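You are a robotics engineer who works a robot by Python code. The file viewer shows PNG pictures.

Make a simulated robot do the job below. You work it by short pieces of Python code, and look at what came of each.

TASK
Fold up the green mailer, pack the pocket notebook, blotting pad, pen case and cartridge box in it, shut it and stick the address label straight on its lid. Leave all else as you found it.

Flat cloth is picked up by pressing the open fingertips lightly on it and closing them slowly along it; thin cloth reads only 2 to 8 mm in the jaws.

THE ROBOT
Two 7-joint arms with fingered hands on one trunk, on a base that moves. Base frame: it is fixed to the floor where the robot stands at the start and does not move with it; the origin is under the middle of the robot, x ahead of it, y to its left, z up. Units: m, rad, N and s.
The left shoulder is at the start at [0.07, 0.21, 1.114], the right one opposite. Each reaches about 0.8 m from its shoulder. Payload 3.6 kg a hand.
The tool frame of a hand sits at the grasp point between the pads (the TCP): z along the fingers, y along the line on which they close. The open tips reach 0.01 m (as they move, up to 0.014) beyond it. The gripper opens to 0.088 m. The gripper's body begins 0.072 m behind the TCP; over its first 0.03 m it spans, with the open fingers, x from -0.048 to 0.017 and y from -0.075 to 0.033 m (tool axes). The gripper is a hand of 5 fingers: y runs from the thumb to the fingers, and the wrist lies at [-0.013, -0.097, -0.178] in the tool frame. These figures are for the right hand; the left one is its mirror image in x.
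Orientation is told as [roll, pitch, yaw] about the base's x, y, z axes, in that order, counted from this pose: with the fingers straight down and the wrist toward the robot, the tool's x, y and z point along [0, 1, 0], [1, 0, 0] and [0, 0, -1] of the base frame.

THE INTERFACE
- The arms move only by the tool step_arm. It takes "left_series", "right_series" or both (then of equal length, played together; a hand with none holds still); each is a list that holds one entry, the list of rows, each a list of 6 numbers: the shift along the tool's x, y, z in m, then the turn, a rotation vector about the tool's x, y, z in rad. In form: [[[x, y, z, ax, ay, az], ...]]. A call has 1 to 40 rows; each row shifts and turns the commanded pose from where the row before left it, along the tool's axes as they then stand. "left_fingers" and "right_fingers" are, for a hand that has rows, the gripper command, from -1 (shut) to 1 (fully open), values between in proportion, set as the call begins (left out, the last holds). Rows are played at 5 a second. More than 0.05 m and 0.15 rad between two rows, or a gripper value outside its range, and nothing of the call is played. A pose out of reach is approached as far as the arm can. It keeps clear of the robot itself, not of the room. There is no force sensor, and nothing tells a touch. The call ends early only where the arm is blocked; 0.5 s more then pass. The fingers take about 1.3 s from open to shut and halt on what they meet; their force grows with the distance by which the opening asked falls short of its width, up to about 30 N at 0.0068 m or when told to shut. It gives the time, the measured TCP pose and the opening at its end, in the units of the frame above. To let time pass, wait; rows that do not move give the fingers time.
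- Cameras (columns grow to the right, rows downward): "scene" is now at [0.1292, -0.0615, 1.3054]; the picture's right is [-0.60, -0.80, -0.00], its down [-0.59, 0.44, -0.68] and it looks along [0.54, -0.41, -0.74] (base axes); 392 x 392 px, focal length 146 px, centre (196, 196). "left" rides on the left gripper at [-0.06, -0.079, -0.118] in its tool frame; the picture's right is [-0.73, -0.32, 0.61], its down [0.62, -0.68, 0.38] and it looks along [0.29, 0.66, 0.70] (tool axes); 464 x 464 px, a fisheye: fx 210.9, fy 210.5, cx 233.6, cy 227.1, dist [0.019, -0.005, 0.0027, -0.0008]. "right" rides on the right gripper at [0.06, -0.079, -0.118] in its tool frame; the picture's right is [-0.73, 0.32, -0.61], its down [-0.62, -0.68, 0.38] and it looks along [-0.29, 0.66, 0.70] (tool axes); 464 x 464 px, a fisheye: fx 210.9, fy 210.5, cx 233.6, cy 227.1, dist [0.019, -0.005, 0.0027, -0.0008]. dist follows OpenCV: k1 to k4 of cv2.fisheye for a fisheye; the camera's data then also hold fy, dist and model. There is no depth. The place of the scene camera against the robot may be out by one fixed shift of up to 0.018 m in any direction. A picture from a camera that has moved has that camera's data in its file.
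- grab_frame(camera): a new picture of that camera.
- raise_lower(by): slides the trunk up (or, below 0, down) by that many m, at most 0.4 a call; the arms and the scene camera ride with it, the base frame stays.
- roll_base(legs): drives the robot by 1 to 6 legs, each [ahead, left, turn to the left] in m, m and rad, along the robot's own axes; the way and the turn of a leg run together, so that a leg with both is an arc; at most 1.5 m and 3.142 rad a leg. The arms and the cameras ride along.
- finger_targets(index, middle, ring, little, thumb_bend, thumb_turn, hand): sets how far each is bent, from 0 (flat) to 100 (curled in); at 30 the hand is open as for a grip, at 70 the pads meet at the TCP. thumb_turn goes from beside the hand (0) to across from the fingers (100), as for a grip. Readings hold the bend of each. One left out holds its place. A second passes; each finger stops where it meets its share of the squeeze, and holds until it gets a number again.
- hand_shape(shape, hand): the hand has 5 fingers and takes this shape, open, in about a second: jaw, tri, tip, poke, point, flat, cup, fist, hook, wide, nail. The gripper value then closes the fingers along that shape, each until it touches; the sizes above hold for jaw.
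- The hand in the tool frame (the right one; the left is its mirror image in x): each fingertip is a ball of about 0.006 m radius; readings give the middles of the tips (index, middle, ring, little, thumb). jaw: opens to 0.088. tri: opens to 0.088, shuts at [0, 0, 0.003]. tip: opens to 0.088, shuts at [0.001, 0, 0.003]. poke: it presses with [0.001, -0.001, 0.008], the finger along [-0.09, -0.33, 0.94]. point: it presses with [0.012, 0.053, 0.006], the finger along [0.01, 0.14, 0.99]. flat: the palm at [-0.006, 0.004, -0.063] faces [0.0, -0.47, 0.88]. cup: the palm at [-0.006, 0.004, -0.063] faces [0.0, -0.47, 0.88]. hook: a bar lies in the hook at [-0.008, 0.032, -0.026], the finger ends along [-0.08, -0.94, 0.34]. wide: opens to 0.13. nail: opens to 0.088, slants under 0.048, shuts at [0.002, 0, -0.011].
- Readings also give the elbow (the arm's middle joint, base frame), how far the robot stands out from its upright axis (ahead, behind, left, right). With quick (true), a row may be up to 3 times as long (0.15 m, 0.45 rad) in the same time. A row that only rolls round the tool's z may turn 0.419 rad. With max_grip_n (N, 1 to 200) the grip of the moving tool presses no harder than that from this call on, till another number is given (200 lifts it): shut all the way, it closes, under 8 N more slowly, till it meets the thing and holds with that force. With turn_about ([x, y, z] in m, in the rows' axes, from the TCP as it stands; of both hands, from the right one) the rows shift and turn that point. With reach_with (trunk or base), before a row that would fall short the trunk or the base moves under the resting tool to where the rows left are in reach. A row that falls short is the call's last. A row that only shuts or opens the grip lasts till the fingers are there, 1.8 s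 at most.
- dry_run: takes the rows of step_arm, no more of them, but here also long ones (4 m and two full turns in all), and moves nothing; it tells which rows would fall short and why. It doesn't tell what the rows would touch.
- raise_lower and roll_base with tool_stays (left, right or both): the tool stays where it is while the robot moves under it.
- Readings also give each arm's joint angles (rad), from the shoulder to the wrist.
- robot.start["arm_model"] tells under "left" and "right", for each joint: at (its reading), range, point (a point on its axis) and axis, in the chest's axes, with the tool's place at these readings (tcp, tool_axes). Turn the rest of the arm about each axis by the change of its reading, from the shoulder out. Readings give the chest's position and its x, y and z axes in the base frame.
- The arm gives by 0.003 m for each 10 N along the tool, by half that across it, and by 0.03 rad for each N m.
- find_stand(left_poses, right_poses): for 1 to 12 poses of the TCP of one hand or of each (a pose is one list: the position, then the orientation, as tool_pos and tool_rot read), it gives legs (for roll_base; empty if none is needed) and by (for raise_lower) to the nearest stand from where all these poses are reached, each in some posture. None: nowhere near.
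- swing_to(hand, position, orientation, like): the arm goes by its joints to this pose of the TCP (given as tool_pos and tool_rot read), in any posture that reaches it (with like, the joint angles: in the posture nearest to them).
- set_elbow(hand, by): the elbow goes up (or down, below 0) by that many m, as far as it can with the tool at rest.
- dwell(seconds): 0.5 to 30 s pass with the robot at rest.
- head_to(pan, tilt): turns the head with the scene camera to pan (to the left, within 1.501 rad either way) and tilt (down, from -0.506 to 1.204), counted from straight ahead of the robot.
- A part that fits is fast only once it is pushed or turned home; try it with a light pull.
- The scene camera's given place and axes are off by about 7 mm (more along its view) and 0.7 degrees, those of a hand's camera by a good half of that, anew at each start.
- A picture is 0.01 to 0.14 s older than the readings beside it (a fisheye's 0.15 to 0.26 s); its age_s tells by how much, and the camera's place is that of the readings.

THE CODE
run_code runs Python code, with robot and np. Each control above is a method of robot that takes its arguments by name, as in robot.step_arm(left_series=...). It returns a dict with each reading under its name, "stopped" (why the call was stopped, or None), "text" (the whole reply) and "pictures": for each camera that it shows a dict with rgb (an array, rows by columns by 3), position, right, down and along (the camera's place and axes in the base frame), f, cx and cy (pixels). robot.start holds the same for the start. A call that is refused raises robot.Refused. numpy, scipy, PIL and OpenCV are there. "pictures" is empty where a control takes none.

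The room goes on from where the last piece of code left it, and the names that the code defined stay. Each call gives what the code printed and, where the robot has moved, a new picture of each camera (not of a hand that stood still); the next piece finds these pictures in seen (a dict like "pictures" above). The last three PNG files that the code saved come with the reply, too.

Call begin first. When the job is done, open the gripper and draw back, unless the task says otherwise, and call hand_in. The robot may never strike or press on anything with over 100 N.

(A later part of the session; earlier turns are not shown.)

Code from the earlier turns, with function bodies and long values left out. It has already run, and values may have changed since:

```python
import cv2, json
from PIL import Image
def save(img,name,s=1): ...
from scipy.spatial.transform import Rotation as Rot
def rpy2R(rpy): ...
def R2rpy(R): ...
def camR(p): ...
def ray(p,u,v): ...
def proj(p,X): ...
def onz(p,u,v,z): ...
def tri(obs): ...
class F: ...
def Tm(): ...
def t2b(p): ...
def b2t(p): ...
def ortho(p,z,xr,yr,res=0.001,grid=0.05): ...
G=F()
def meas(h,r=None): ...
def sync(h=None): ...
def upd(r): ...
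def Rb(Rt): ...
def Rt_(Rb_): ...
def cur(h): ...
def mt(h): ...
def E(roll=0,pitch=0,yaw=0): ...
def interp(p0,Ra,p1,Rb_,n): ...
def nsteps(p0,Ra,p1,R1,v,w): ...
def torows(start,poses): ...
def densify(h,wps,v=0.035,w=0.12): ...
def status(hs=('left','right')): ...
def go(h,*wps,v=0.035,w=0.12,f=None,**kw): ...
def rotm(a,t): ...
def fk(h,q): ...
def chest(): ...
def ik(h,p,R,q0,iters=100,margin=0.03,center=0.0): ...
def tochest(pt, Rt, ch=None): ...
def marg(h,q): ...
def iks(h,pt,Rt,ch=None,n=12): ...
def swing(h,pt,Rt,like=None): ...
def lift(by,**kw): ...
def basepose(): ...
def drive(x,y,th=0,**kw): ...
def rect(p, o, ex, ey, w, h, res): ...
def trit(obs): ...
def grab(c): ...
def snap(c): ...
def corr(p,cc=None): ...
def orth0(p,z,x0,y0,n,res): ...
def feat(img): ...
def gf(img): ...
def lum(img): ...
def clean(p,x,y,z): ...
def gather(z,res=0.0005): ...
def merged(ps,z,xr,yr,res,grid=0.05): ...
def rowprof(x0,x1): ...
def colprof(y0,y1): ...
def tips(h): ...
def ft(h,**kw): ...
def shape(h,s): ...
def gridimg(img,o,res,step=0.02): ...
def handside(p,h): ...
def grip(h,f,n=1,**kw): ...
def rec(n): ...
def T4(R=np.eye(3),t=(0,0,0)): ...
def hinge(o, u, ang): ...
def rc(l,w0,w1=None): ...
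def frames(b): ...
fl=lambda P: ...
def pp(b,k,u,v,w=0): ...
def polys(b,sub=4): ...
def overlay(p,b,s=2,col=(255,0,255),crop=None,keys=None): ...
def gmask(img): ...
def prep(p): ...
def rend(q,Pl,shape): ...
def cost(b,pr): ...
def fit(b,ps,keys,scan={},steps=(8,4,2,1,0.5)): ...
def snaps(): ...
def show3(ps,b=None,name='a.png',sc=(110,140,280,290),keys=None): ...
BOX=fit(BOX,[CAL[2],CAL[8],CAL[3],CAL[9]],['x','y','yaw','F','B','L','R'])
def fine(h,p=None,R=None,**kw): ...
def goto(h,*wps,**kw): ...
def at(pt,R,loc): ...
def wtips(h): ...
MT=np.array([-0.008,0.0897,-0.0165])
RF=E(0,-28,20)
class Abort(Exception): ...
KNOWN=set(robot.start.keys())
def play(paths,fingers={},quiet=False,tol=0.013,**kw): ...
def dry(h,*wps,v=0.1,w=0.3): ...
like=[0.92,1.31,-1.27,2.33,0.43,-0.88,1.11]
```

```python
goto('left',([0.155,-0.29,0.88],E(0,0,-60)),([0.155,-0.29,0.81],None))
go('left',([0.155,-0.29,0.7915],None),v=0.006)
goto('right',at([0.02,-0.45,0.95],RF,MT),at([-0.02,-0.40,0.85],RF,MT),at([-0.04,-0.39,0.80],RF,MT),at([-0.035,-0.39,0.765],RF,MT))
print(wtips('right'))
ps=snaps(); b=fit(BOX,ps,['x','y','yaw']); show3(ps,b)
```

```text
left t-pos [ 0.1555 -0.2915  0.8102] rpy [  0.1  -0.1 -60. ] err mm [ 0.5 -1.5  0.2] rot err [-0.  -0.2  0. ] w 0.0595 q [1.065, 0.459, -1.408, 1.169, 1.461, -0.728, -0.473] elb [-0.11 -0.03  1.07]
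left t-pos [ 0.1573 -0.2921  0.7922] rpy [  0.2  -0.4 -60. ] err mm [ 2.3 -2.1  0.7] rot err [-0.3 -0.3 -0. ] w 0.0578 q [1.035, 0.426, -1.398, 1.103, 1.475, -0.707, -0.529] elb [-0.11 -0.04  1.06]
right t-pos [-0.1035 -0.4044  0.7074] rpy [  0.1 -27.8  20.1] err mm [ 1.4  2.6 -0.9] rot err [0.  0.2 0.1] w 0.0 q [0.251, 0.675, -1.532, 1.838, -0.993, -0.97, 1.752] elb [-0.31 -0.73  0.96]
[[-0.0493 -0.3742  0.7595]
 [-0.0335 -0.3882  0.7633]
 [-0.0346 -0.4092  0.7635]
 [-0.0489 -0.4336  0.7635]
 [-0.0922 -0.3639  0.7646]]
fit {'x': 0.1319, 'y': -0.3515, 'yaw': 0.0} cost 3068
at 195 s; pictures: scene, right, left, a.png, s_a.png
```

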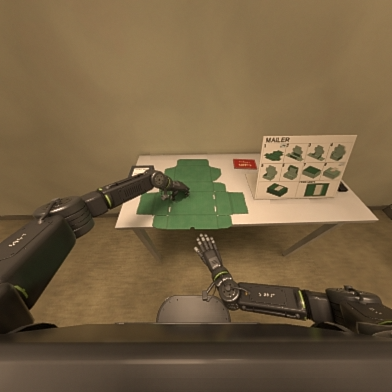

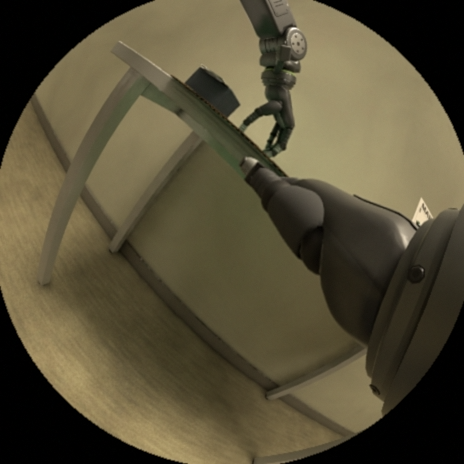

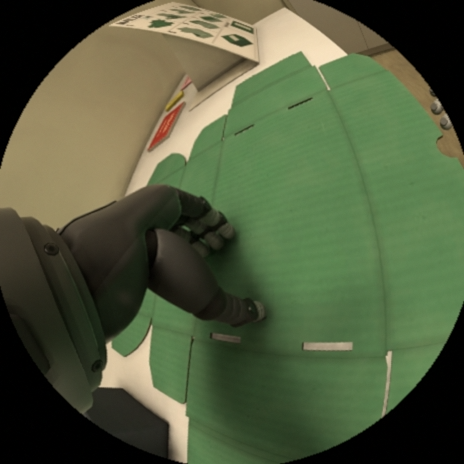

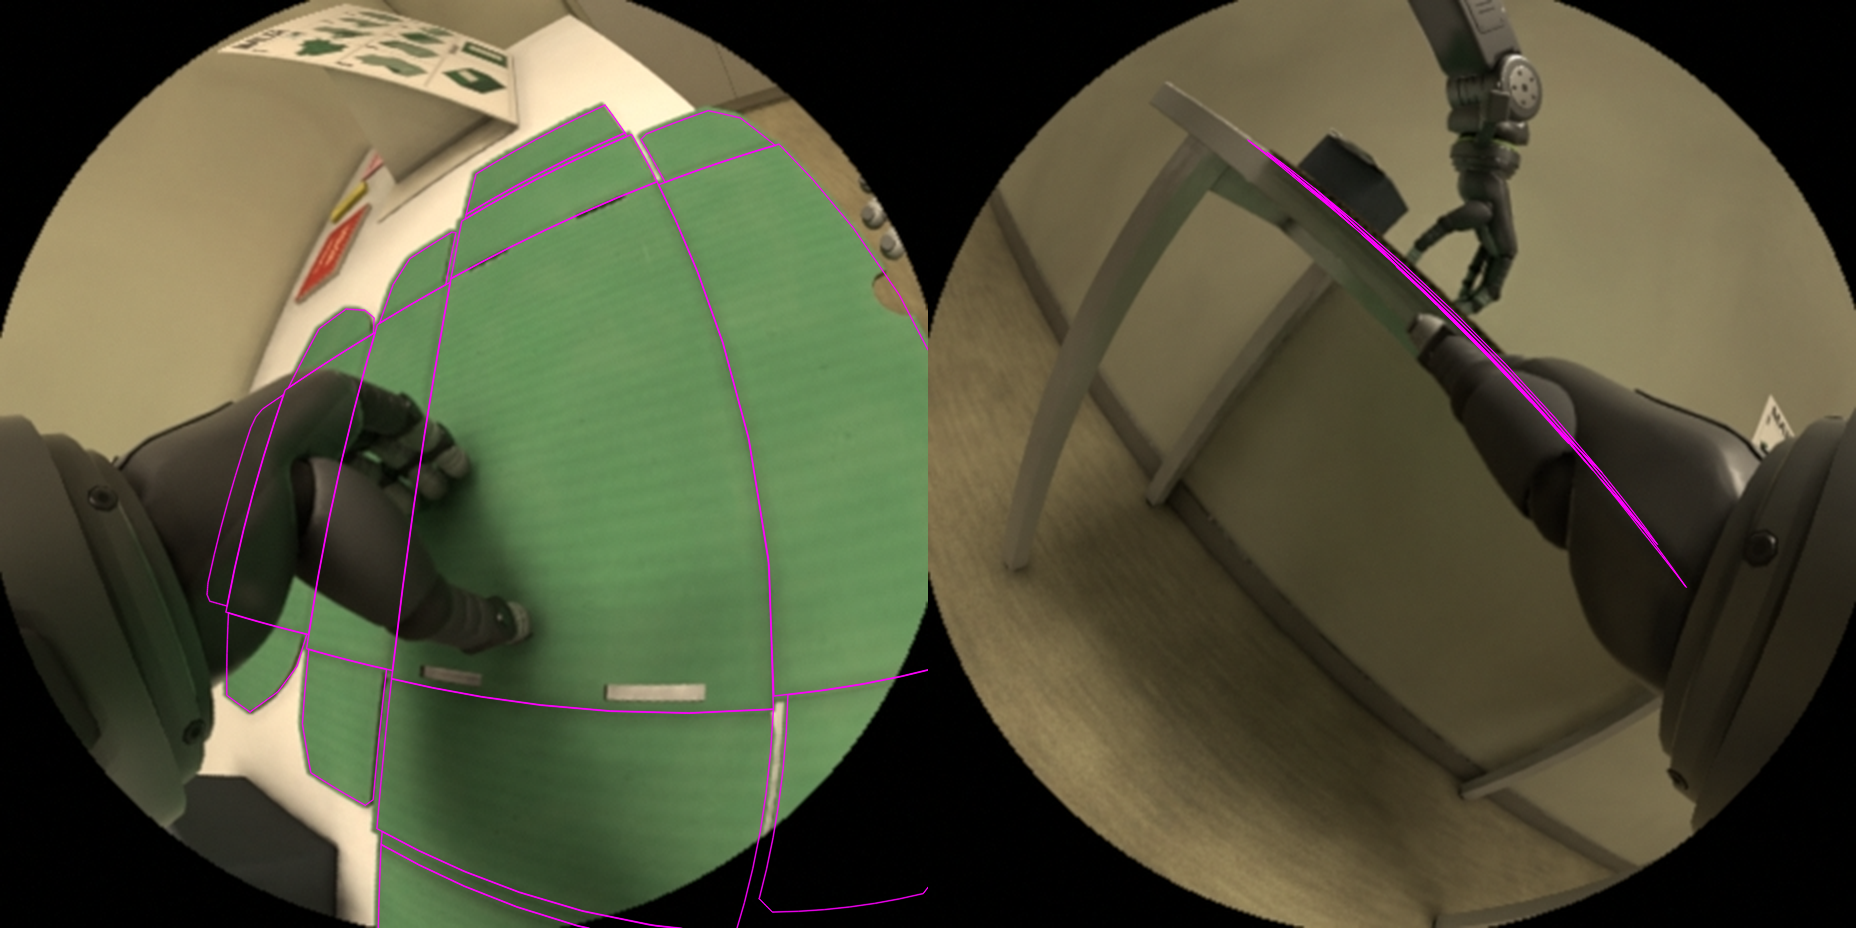

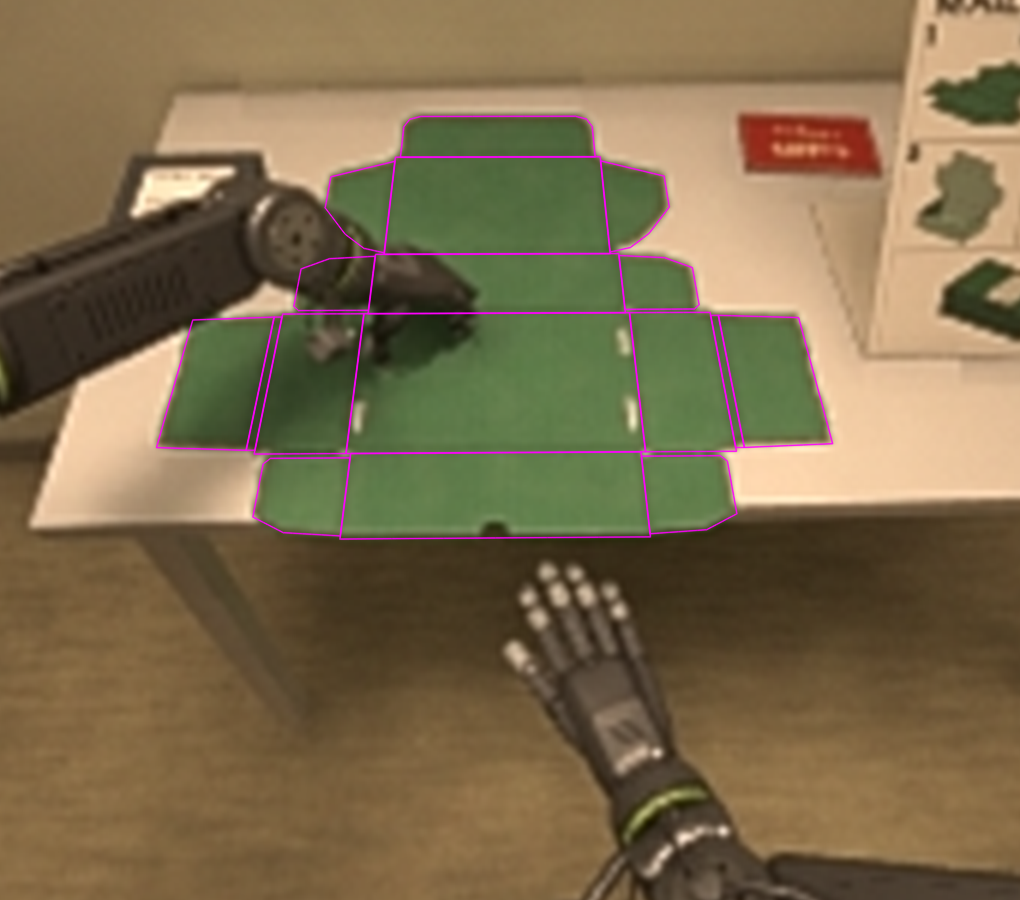

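```python
def arcF(th,r=0.060,off=0.009,y=-0.39,b=None):
    b=dict(b or BOX); b['F']=th
    return pp(b,'F',r,-(y-b['y']),-off)
go('right',at([-0.002,-0.39,0.765],RF,MT),v=0.012,quiet=True)
go('right',*[at(arcF(t,r),RF,MT) for t,r in [(0,0.063),(10,0.063),(20,0.061),(30,0.059),(40,0.058),(50,0.057),(60,0.057)]],v=0.008)
ps=snaps(); b=fit(BOX,ps,['F','x','y','yaw'],scan={'F':(0,120)}); show3(ps,b)
print(G.r['right_bend'])
go('right',at(arcF(60,0.057)+[-0.06,0,0],RF,MT),v=0.01,quiet=True)
for i in range(3):
    ps2=snaps(); b2=fit(BOX,ps2,['F'],scan={'F':(0,120)}); print(G.r['time_s']); upd(robot.dwell(seconds=2))
```

```text
right t-pos [-0.0459 -0.4075  0.7647] rpy [  0.2 -27.3  19.9] err mm [ 0.3 -0.6 -4.5] rot err [-0.1  0.7  0. ] w 0.0 q [0.389, 0.719, -1.459, 1.981, -0.717, -0.953, 1.557] elb [-0.27 -0.74  0.97]
fit {'F': 49.0, 'x': 0.1271, 'y': -0.3503, 'yaw': -0.6} cost 7518
[1.0, 1.0, 0.0, 0.0, 32.0, 0.0]
fit {'F': 4.5} cost 4242
201.8
fit {'F': 5.0} cost 4362
203.8
fit {'F': 5.5} cost 4787
205.8
at 208 s; pictures: scene, right, a.png, s_a.png
```

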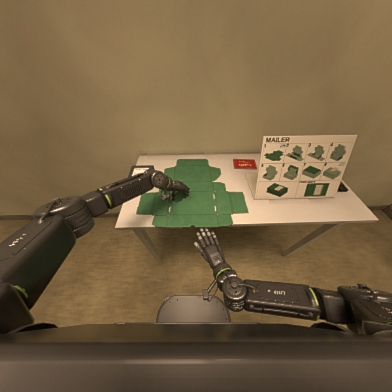

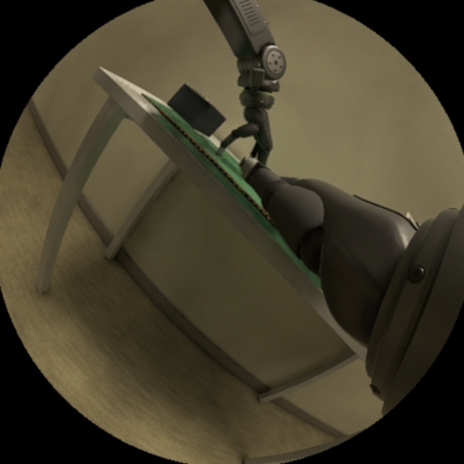

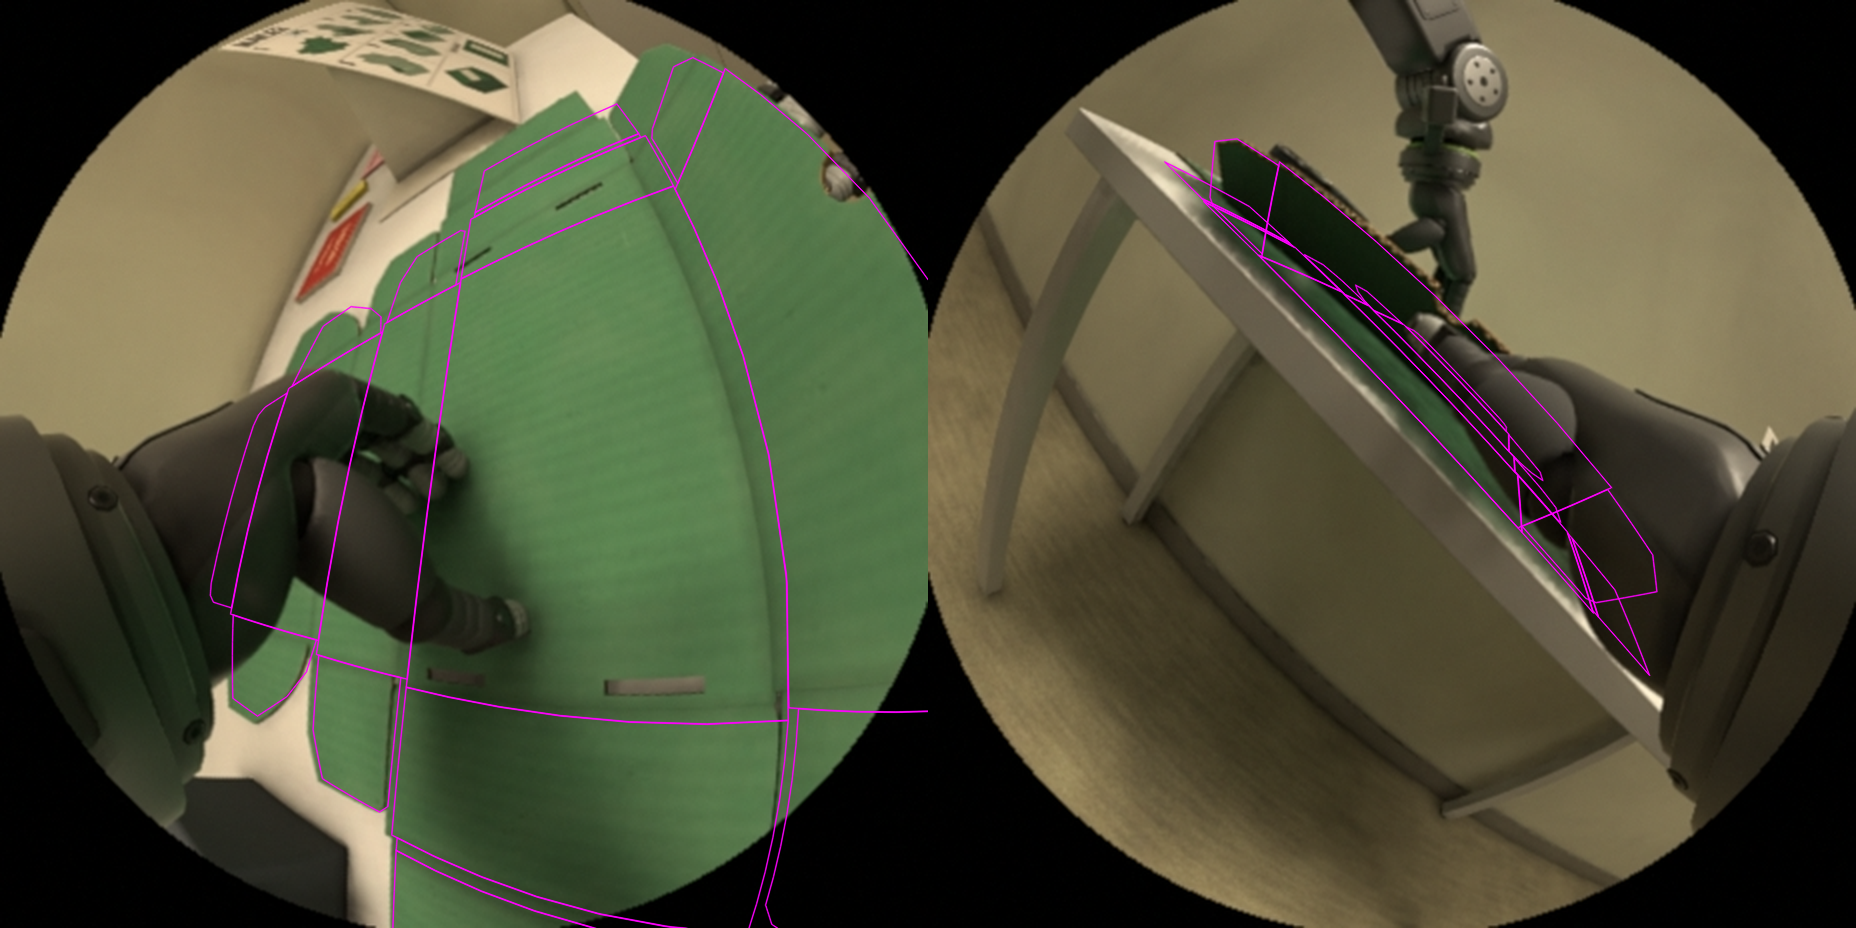

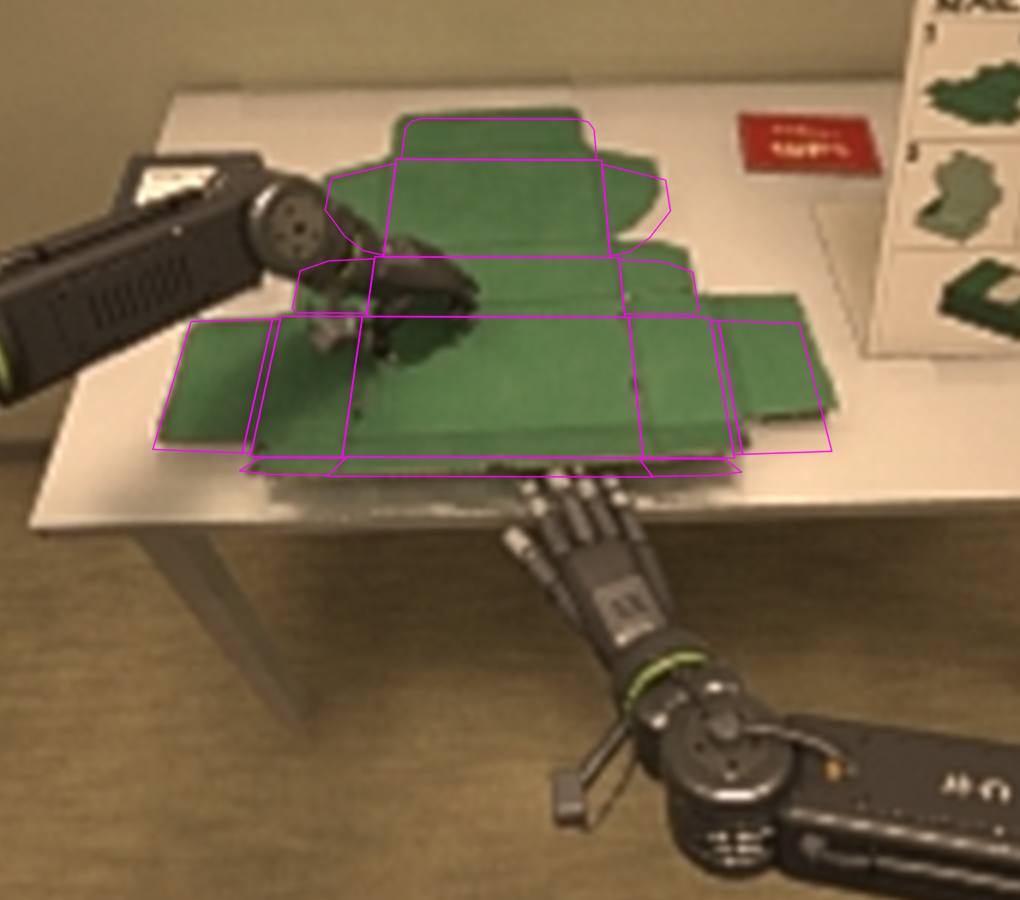

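```python
status()
go('left',([0.155,-0.29,0.83],None),v=0.01,quiet=True)
goto('left',([0.125,-0.345,0.83],E(0,0,-75)),f=0.6)
ps=snaps(); BOX=fit({**BOX,'F':5},ps,['x','y','yaw','F','B','L','R','z']); show3(ps,BOX)
goto('left',([0.125,-0.345,0.803],None))
for z in [0.797,0.794,0.791,0.789]:
    go('left',([0.125,-0.345,z],None),quiet=True,v=0.005)
    print(round(z,4),mt('left')[0],wtips('left')[:,2],G.r['left_bend'])
status(['left'])
```

```text
left t-pos [ 0.1586 -0.2911  0.7926] rpy [  0.1  -0.3 -60. ] err mm [ 3.6 -1.1  1.1] rot err [-0.2 -0.3 -0. ] w 0.056 q [1.033, 0.422, -1.396, 1.096, 1.478, -0.705, -0.536] elb [-0.11 -0.04  1.06]
right t-pos [-0.1053 -0.4047  0.7667] rpy [ -0.1 -27.9  20.1] err mm [ 0.9  2.2 -2.5] rot err [-0.1  0.1  0. ] w 0.0 q [0.272, 0.752, -1.508, 2.079, -0.866, -1.047, 1.578] elb [-0.31 -0.75  0.97]
left t-pos [ 0.1237 -0.3441  0.8299] rpy [ -0.1  -0.2 -74.7] err mm [-1.3  0.9 -0.1] rot err [-0.2  0.   0.3] w 0.0704 q [1.086, 0.386, -1.403, 1.213, 1.534, -0.834, -0.644] elb [-0.1  -0.05  1.07]
fit {'x': 0.134, 'y': -0.3533, 'yaw': 1.05, 'F': 4.0, 'B': -0.5, 'L': 0.5, 'R': -0.5, 'z': 0.7816} cost 2591
left t-pos [ 0.1251 -0.3459  0.8036] rpy [ -0.1  -0.2 -74.7] err mm [ 0.1 -0.9  0.6] rot err [ 0. -0.  0.] w 0.0704 q [1.059, 0.353, -1.429, 1.129, 1.571, -0.787, -0.716] elb [-0.1  -0.06  1.06]
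0.797 [ 0.1259 -0.3461  0.7977] [0.794  0.7942 0.798  0.8113 0.7959] [38.0, 38.0, 38.0, 38.0, 39.0, 99.0]
0.794 [ 0.1245 -0.3472  0.7959] [0.7922 0.7924 0.7962 0.8095 0.7941] [38.0, 38.0, 38.0, 38.0, 39.0, 99.0]
0.791 [ 0.1249 -0.3462  0.7933] [0.7897 0.7907 0.7937 0.807  0.7914] [38.0, 37.0, 38.0, 38.0, 39.0, 99.0]
0.789 [ 0.1242 -0.3462  0.7925] [0.789  0.79   0.793  0.8064 0.7905] [38.0, 38.0, 38.0, 38.0, 39.0, 99.0]
left t-pos [ 0.1242 -0.3462  0.7925] rpy [  0.1  -0.4 -74.7] err mm [-0.8 -1.2  3.5] rot err [-0.2 -0.2  0. ] w 0.0703 q [1.037, 0.333, -1.421, 1.091, 1.578, -0.773, -0.754] elb [-0.11 -0.07  1.05]
at 215 s; pictures: scene, left, a.png, s_a.png
```

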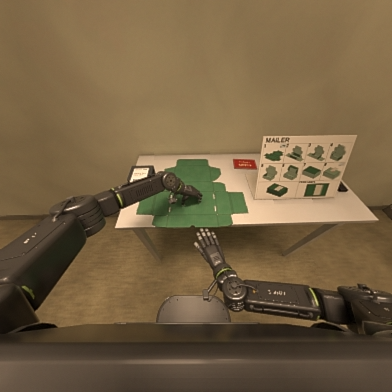

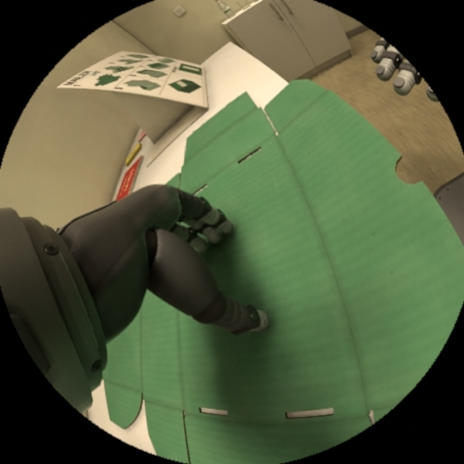

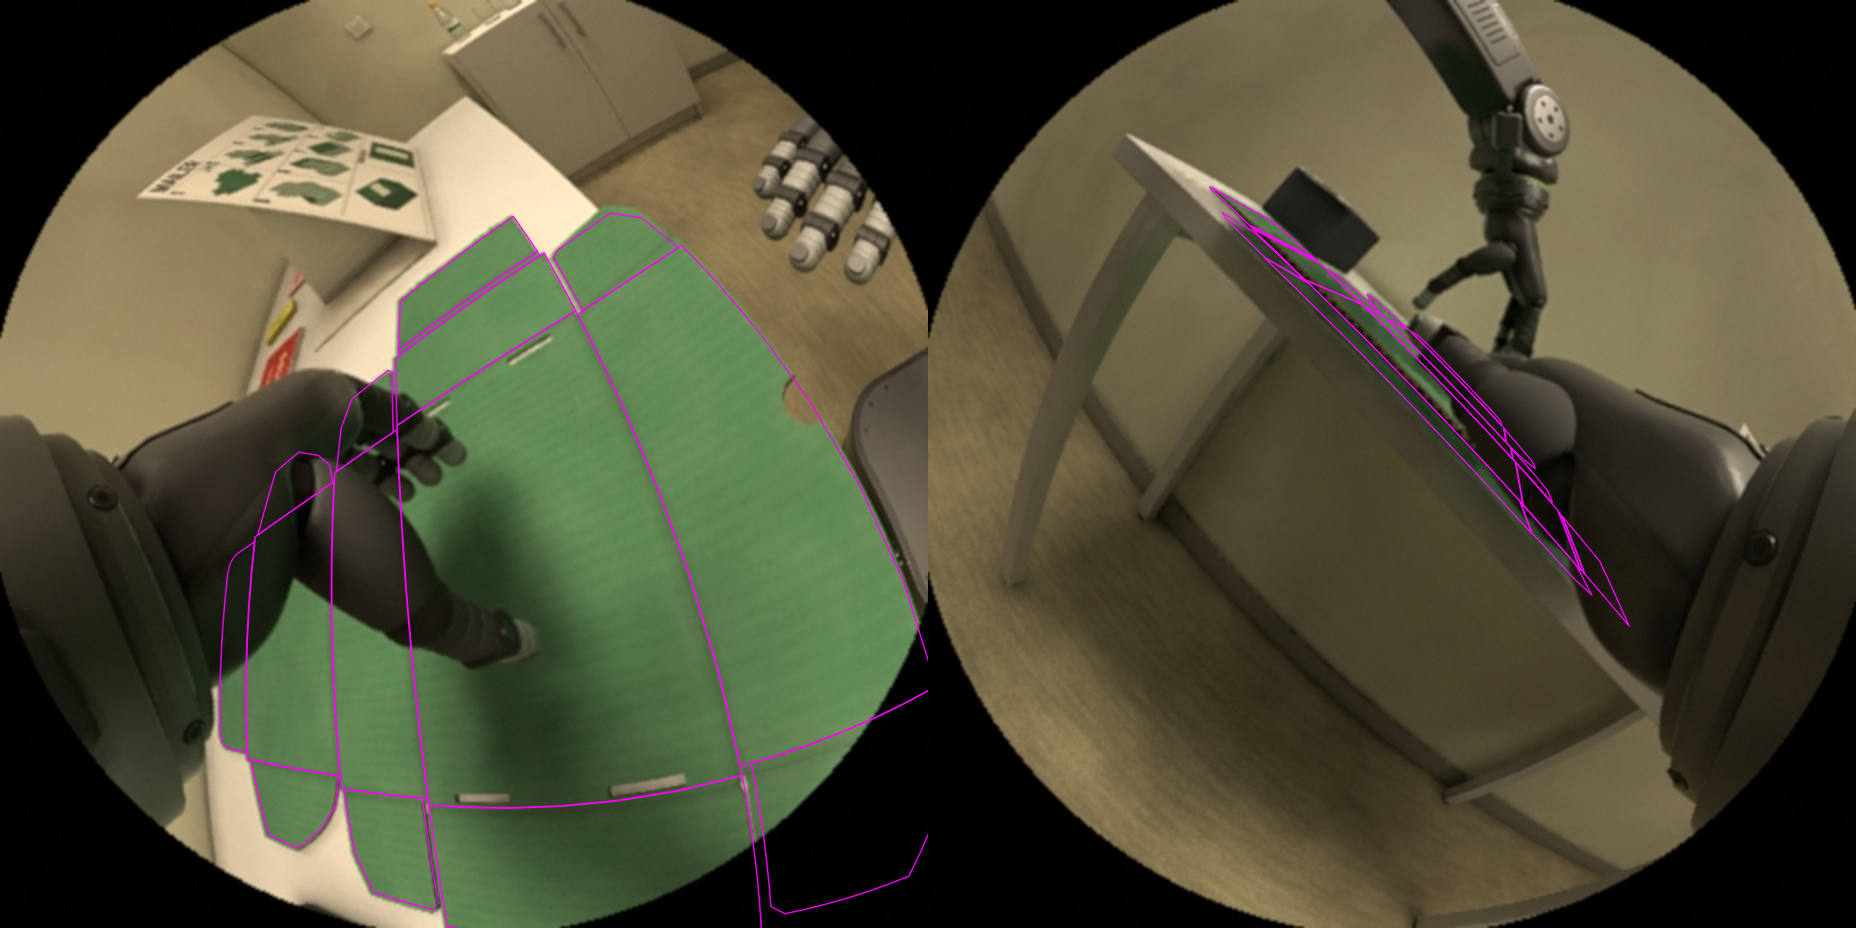

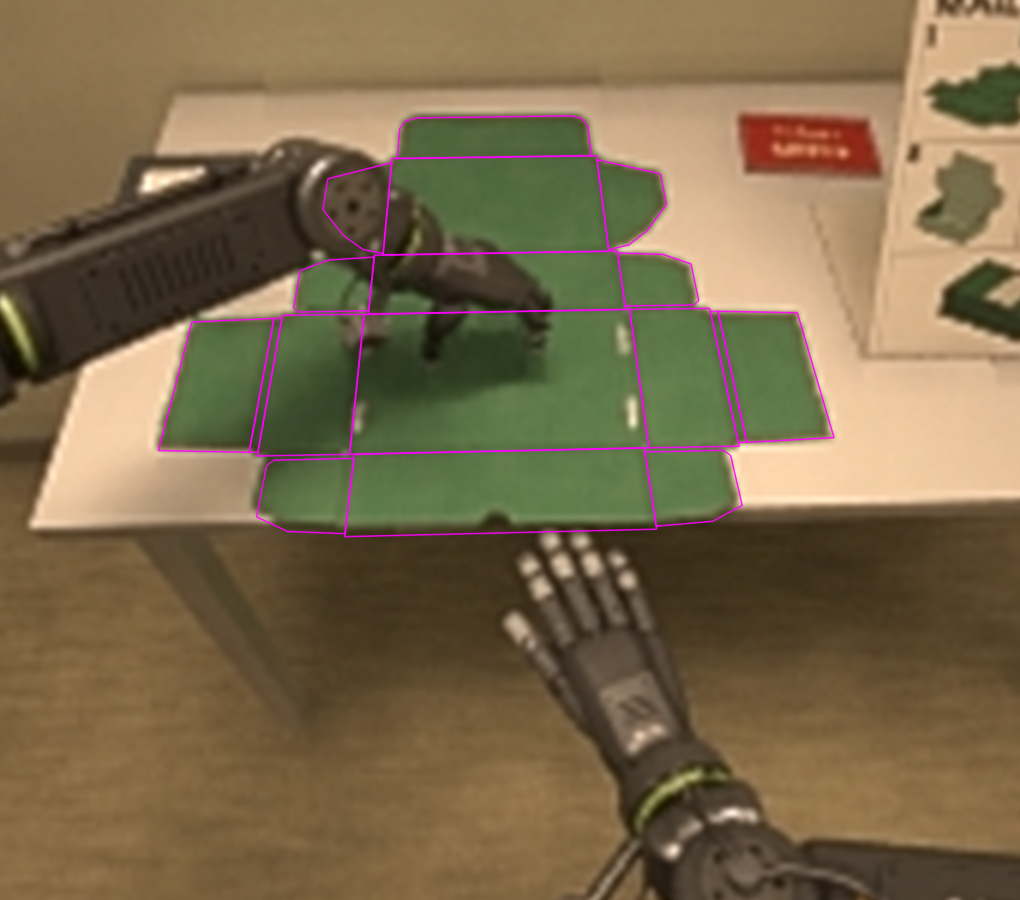

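```python
go('left',([0.125,-0.345,0.7875],None),v=0.005)
BOX['F']=10; BOX['z']=0.782
go('right',at([-0.04,-0.375,0.775],RF,MT),at([-0.002,-0.375,0.772],RF,MT),v=0.012,quiet=True)
go('right',*[at(arcF(t,r,y=-0.375),RF,MT) for t,r in [(10,0.063),(20,0.060),(30,0.058),(40,0.057),(50,0.056),(60,0.056)]],v=0.008)
psA=snaps()
go('right',*[at(arcF(t,0.056,y=-0.375),RF,MT) for t in range(70,111,10)],v=0.008)
psB=snaps(); status(['left']); print(G.r['right_bend'])
go('right',at(arcF(90,0.056,y=-0.375),RF,MT),at(arcF(90,0.056,y=-0.375)+[-0.09,0,0],RF,MT),v=0.01,quiet=True)
psC=snaps()
Image.fromarray(np.vstack([np.hstack([overlay(p[i],{**BOX,'F':a},1,keys=['F','base']) for p,a in ((psA,60),(psB,110),(psC,70))]) for i in (1,2)])).save('a.png')
Image.fromarray(np.hstack([overlay(p[0],{**BOX,'F':a},4,keys=['F','base'],crop=(130,150,260,250)) for p,a in ((psA,60),(psB,110),(psC,70))])).save('b.png')
```

```text
left t-pos [ 0.1242 -0.3464  0.792 ] rpy [  0.2  -0.7 -74.8] err mm [-0.8 -1.4  4.5] rot err [-0.5 -0.4 -0.1] w 0.0697 q [1.035, 0.333, -1.419, 1.087, 1.58, -0.773, -0.759] elb [-0.11 -0.07  1.05]
right t-pos [-0.0438 -0.3935  0.7653] rpy [  0.3 -27.4  19.9] err mm [-0.   0.4 -4. ] rot err [0.  0.6 0. ] w 0.0 q [0.4, 0.682, -1.47, 1.967, -0.707, -0.97, 1.546] elb [-0.27 -0.73  0.97]
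right t-pos [ 0.0028 -0.3933  0.7801] rpy [ -0.3 -27.9  20.4] err mm [ 0.1 -0.2 -0.9] rot err [-0.3  0.   0.3] w 0.0 q [0.501, 0.663, -1.438, 1.913, -0.59, -0.915, 1.504] elb [-0.24 -0.73  0.98]
left t-pos [ 0.1257 -0.3465  0.7921] rpy [  0.3  -0.4 -74.5] err mm [ 0.7 -1.5  4.6] rot err [-0.1 -0.4  0.2] w 0.0681 q [1.04, 0.332, -1.422, 1.089, 1.573, -0.777, -0.747] elb [-0.11 -0.07  1.06]
[0.0, 0.0, 0.0, 0.0, 32.0, 0.0]
at 227 s; pictures: scene, right, a.png, b.png
```

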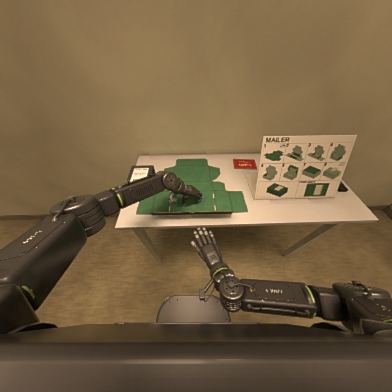

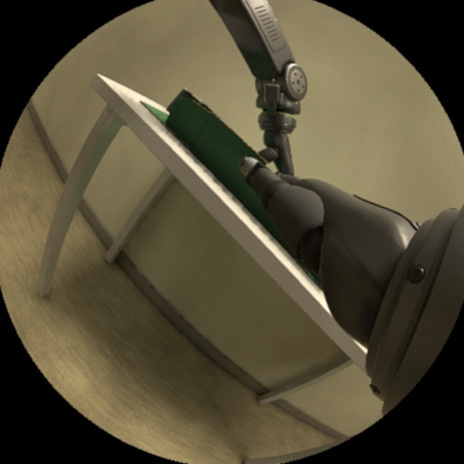

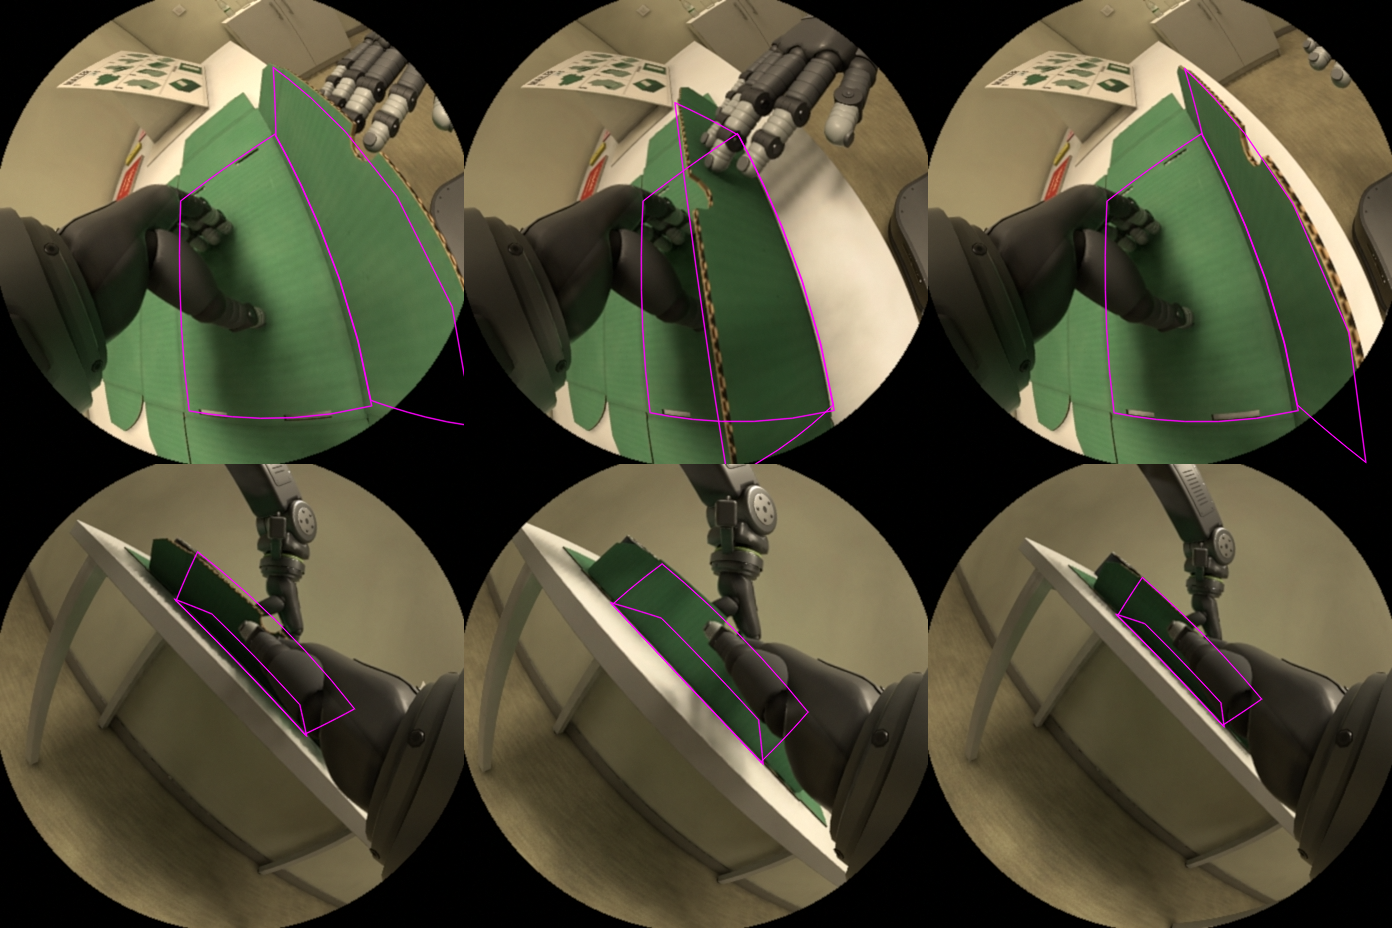

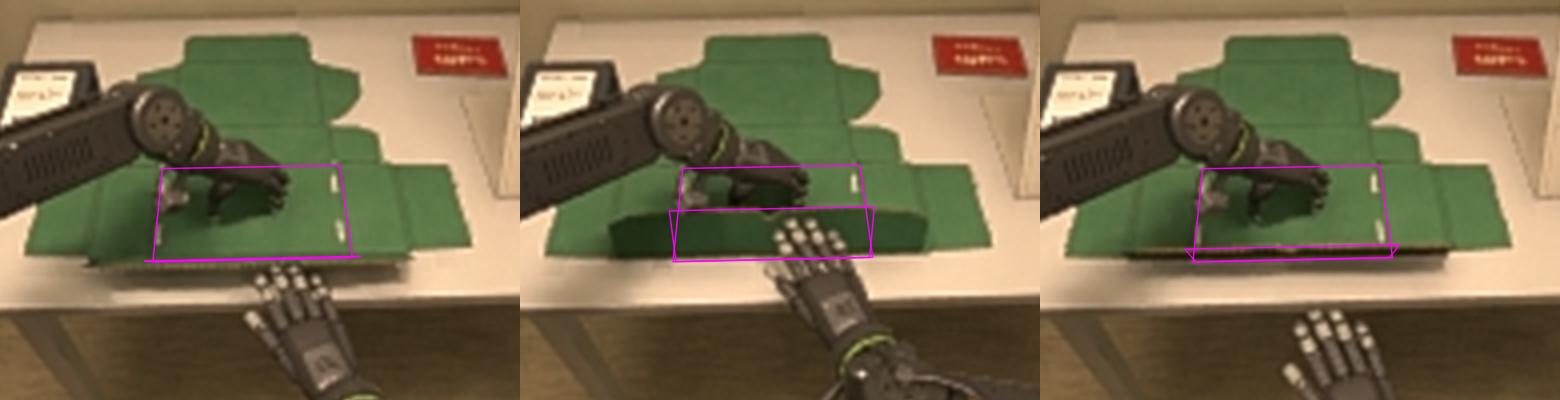

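```python
def ang_from(p,b,k,u,v,px,rng_=(-20,200)):
    q=corr(p); a=np.arange(*rng_,0.5); e=[np.linalg.norm(proj(q,t2b(pp({**b,k:x},k,u,v)))[0]-px) for x in a]; i=int(np.argmin(e)); return a[i],round(e[i],1)
go('left',([0.125,-0.345,0.81],None),v=0.008,quiet=True)
goto('left',([0.158,-0.345,0.806],E(0,0,-75)))
go('left',([0.158,-0.345,0.788],None),v=0.005)
go('right',at(arcF(60,0.056,y=-0.375),RF,MT),v=0.015,quiet=True)
go('right',*[at(arcF(t,0.056,y=-0.375),RF,MT) for t in range(70,131,10)],v=0.008)
psB=snaps(); print(G.r['right_bend'])
go('right',*[at(arcF(t,0.056,y=-0.375),RF,MT) for t in (120,105,90,75)],at(arcF(75,0.056,y=-0.375)+[-0.04,0,0.01],RF,MT),v=0.01,quiet=True)
psC=snaps()
Image.fromarray(np.hstack([overlay(p[1],{**BOX,'F':a},2,keys=['F','base']) for p,a in ((psB,130),(psC,85))])).save('a.png')
Image.fromarray(np.hstack([overlay(p[0],{**BOX,'F':a},6,keys=['F','base'],crop=(130,150,260,250)) for p,a in ((psB,130),(psC,85))])).save('b.png')
```

```text
left t-pos [ 0.1583 -0.3445  0.8069] rpy [  0.1   0.  -75.2] err mm [0.3 0.5 0.9] rot err [ 0.  -0.1 -0.2] w 0.072 q [1.079, 0.239, -1.36, 0.888, 1.642, -0.86, -0.892] elb [-0.1  -0.1   1.07]
left t-pos [ 0.1596 -0.345   0.792 ] rpy [  0.2  -0.2 -75.2] err mm [1.6 0.  4. ] rot err [-0.2 -0.2 -0.2] w 0.0719 q [1.052, 0.209, -1.342, 0.82, 1.653, -0.85, -0.955] elb [-0.09 -0.11  1.06]
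right t-pos [ 0.0199 -0.3917  0.7745] rpy [ -0.1 -28.4  20.3] err mm [-1.2  1.1  0.5] rot err [ 0.1 -0.4  0.3] w 0.0 q [0.517, 0.632, -1.424, 1.84, -0.588, -0.867, 1.518] elb [-0.24 -0.72  0.98]
[0.0, 0.0, 0.0, 0.0, 32.0, 0.0]
at 238 s; pictures: scene, right, left, a.png, b.png
```

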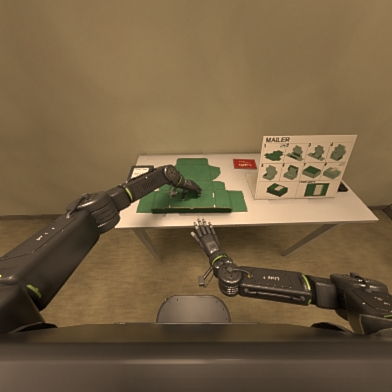

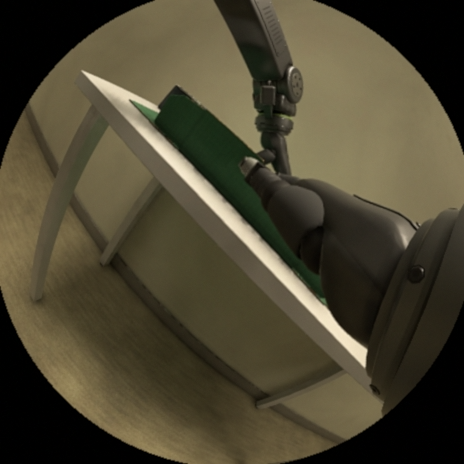

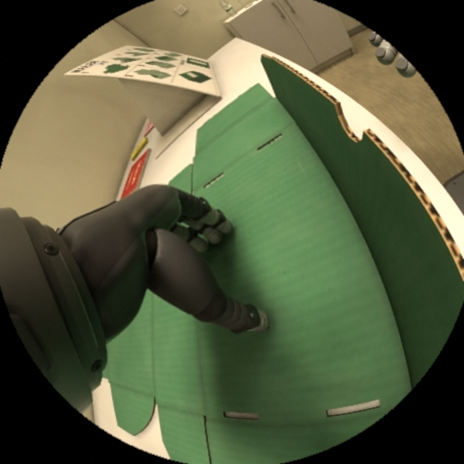

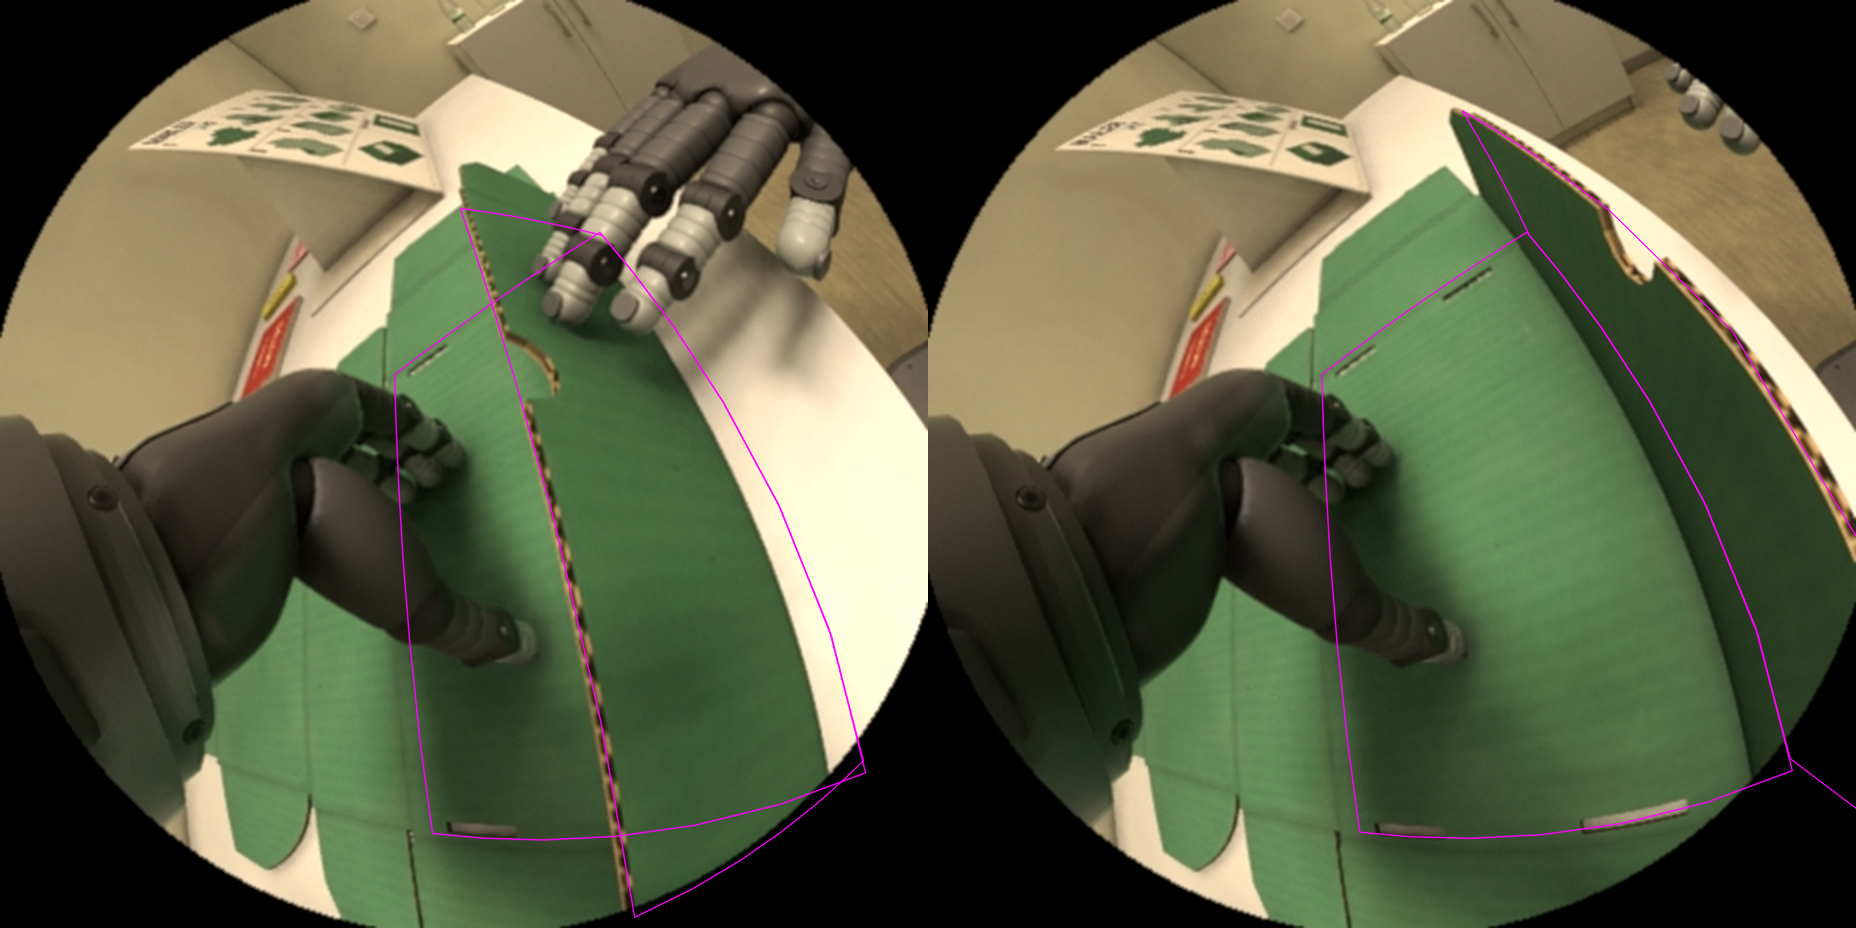

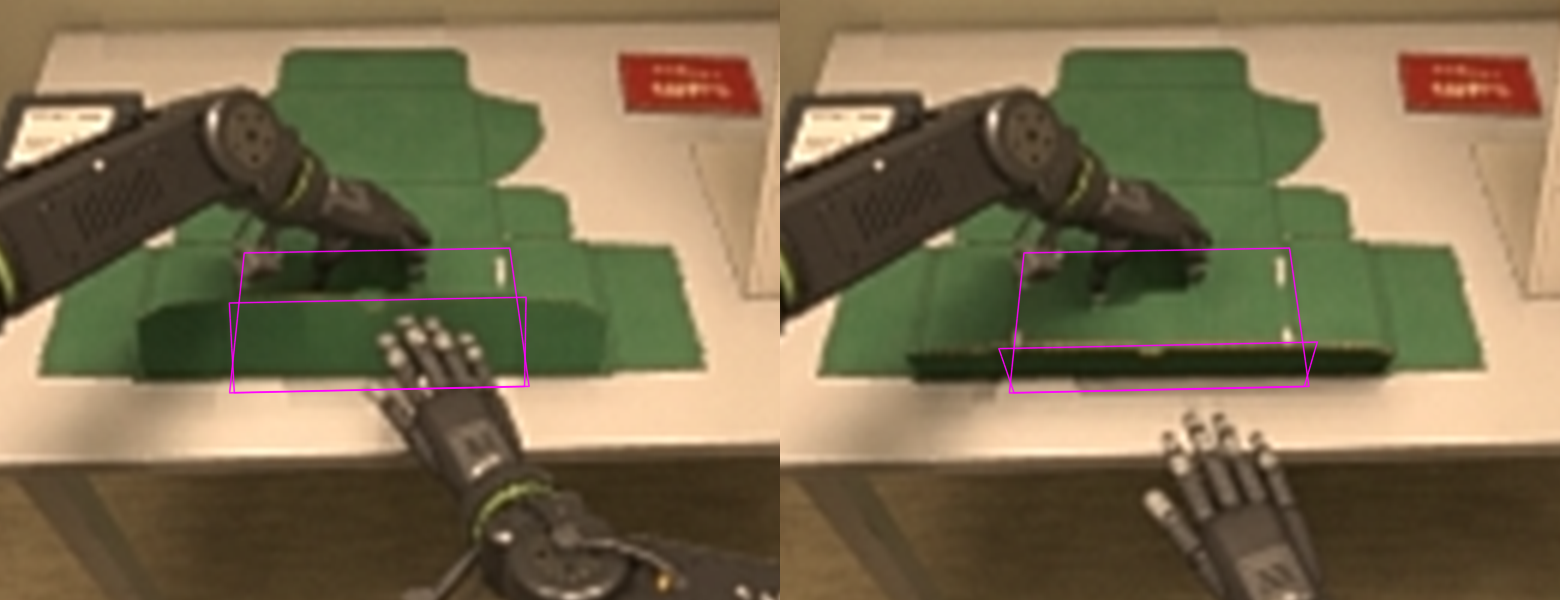

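```python
def gmask(img):
    f=cv2.GaussianBlur(img.astype(np.float32),(0,0),0.6); return np.clip(((f[...,1]-f[...,0])/(f[...,1]+4)-0.05)/0.14,0,1)
def prep(p):
    g=gmask(p['rgb']); f=p['rgb'].astype(int); dark=((f.max(2)<95)&(g<0.5))|(f.max(2)<9)
    dark=cv2.morphologyEx(dark.astype(np.uint8),cv2.MORPH_OPEN,np.ones((3,3)))
    W=1-cv2.dilate(dark,np.ones((3,3))).astype(np.float32)
    return corr(p),g,W
BOX=fit({**BOX,'F':78,'x':0.142},psC,['x','y','yaw','F']); show3(psC,BOX)
Image.fromarray(np.hstack([np.dstack([g*255,g*255,W*120]).astype(np.uint8) for q,g,W in map(prep,psC[1:])])).save('b.png')
```

```text
fit {'x': 0.1432, 'y': -0.347, 'yaw': 0.45, 'F': 78.0} cost 7524
at 238 s; pictures: a.png, s_a.png, b.png
```

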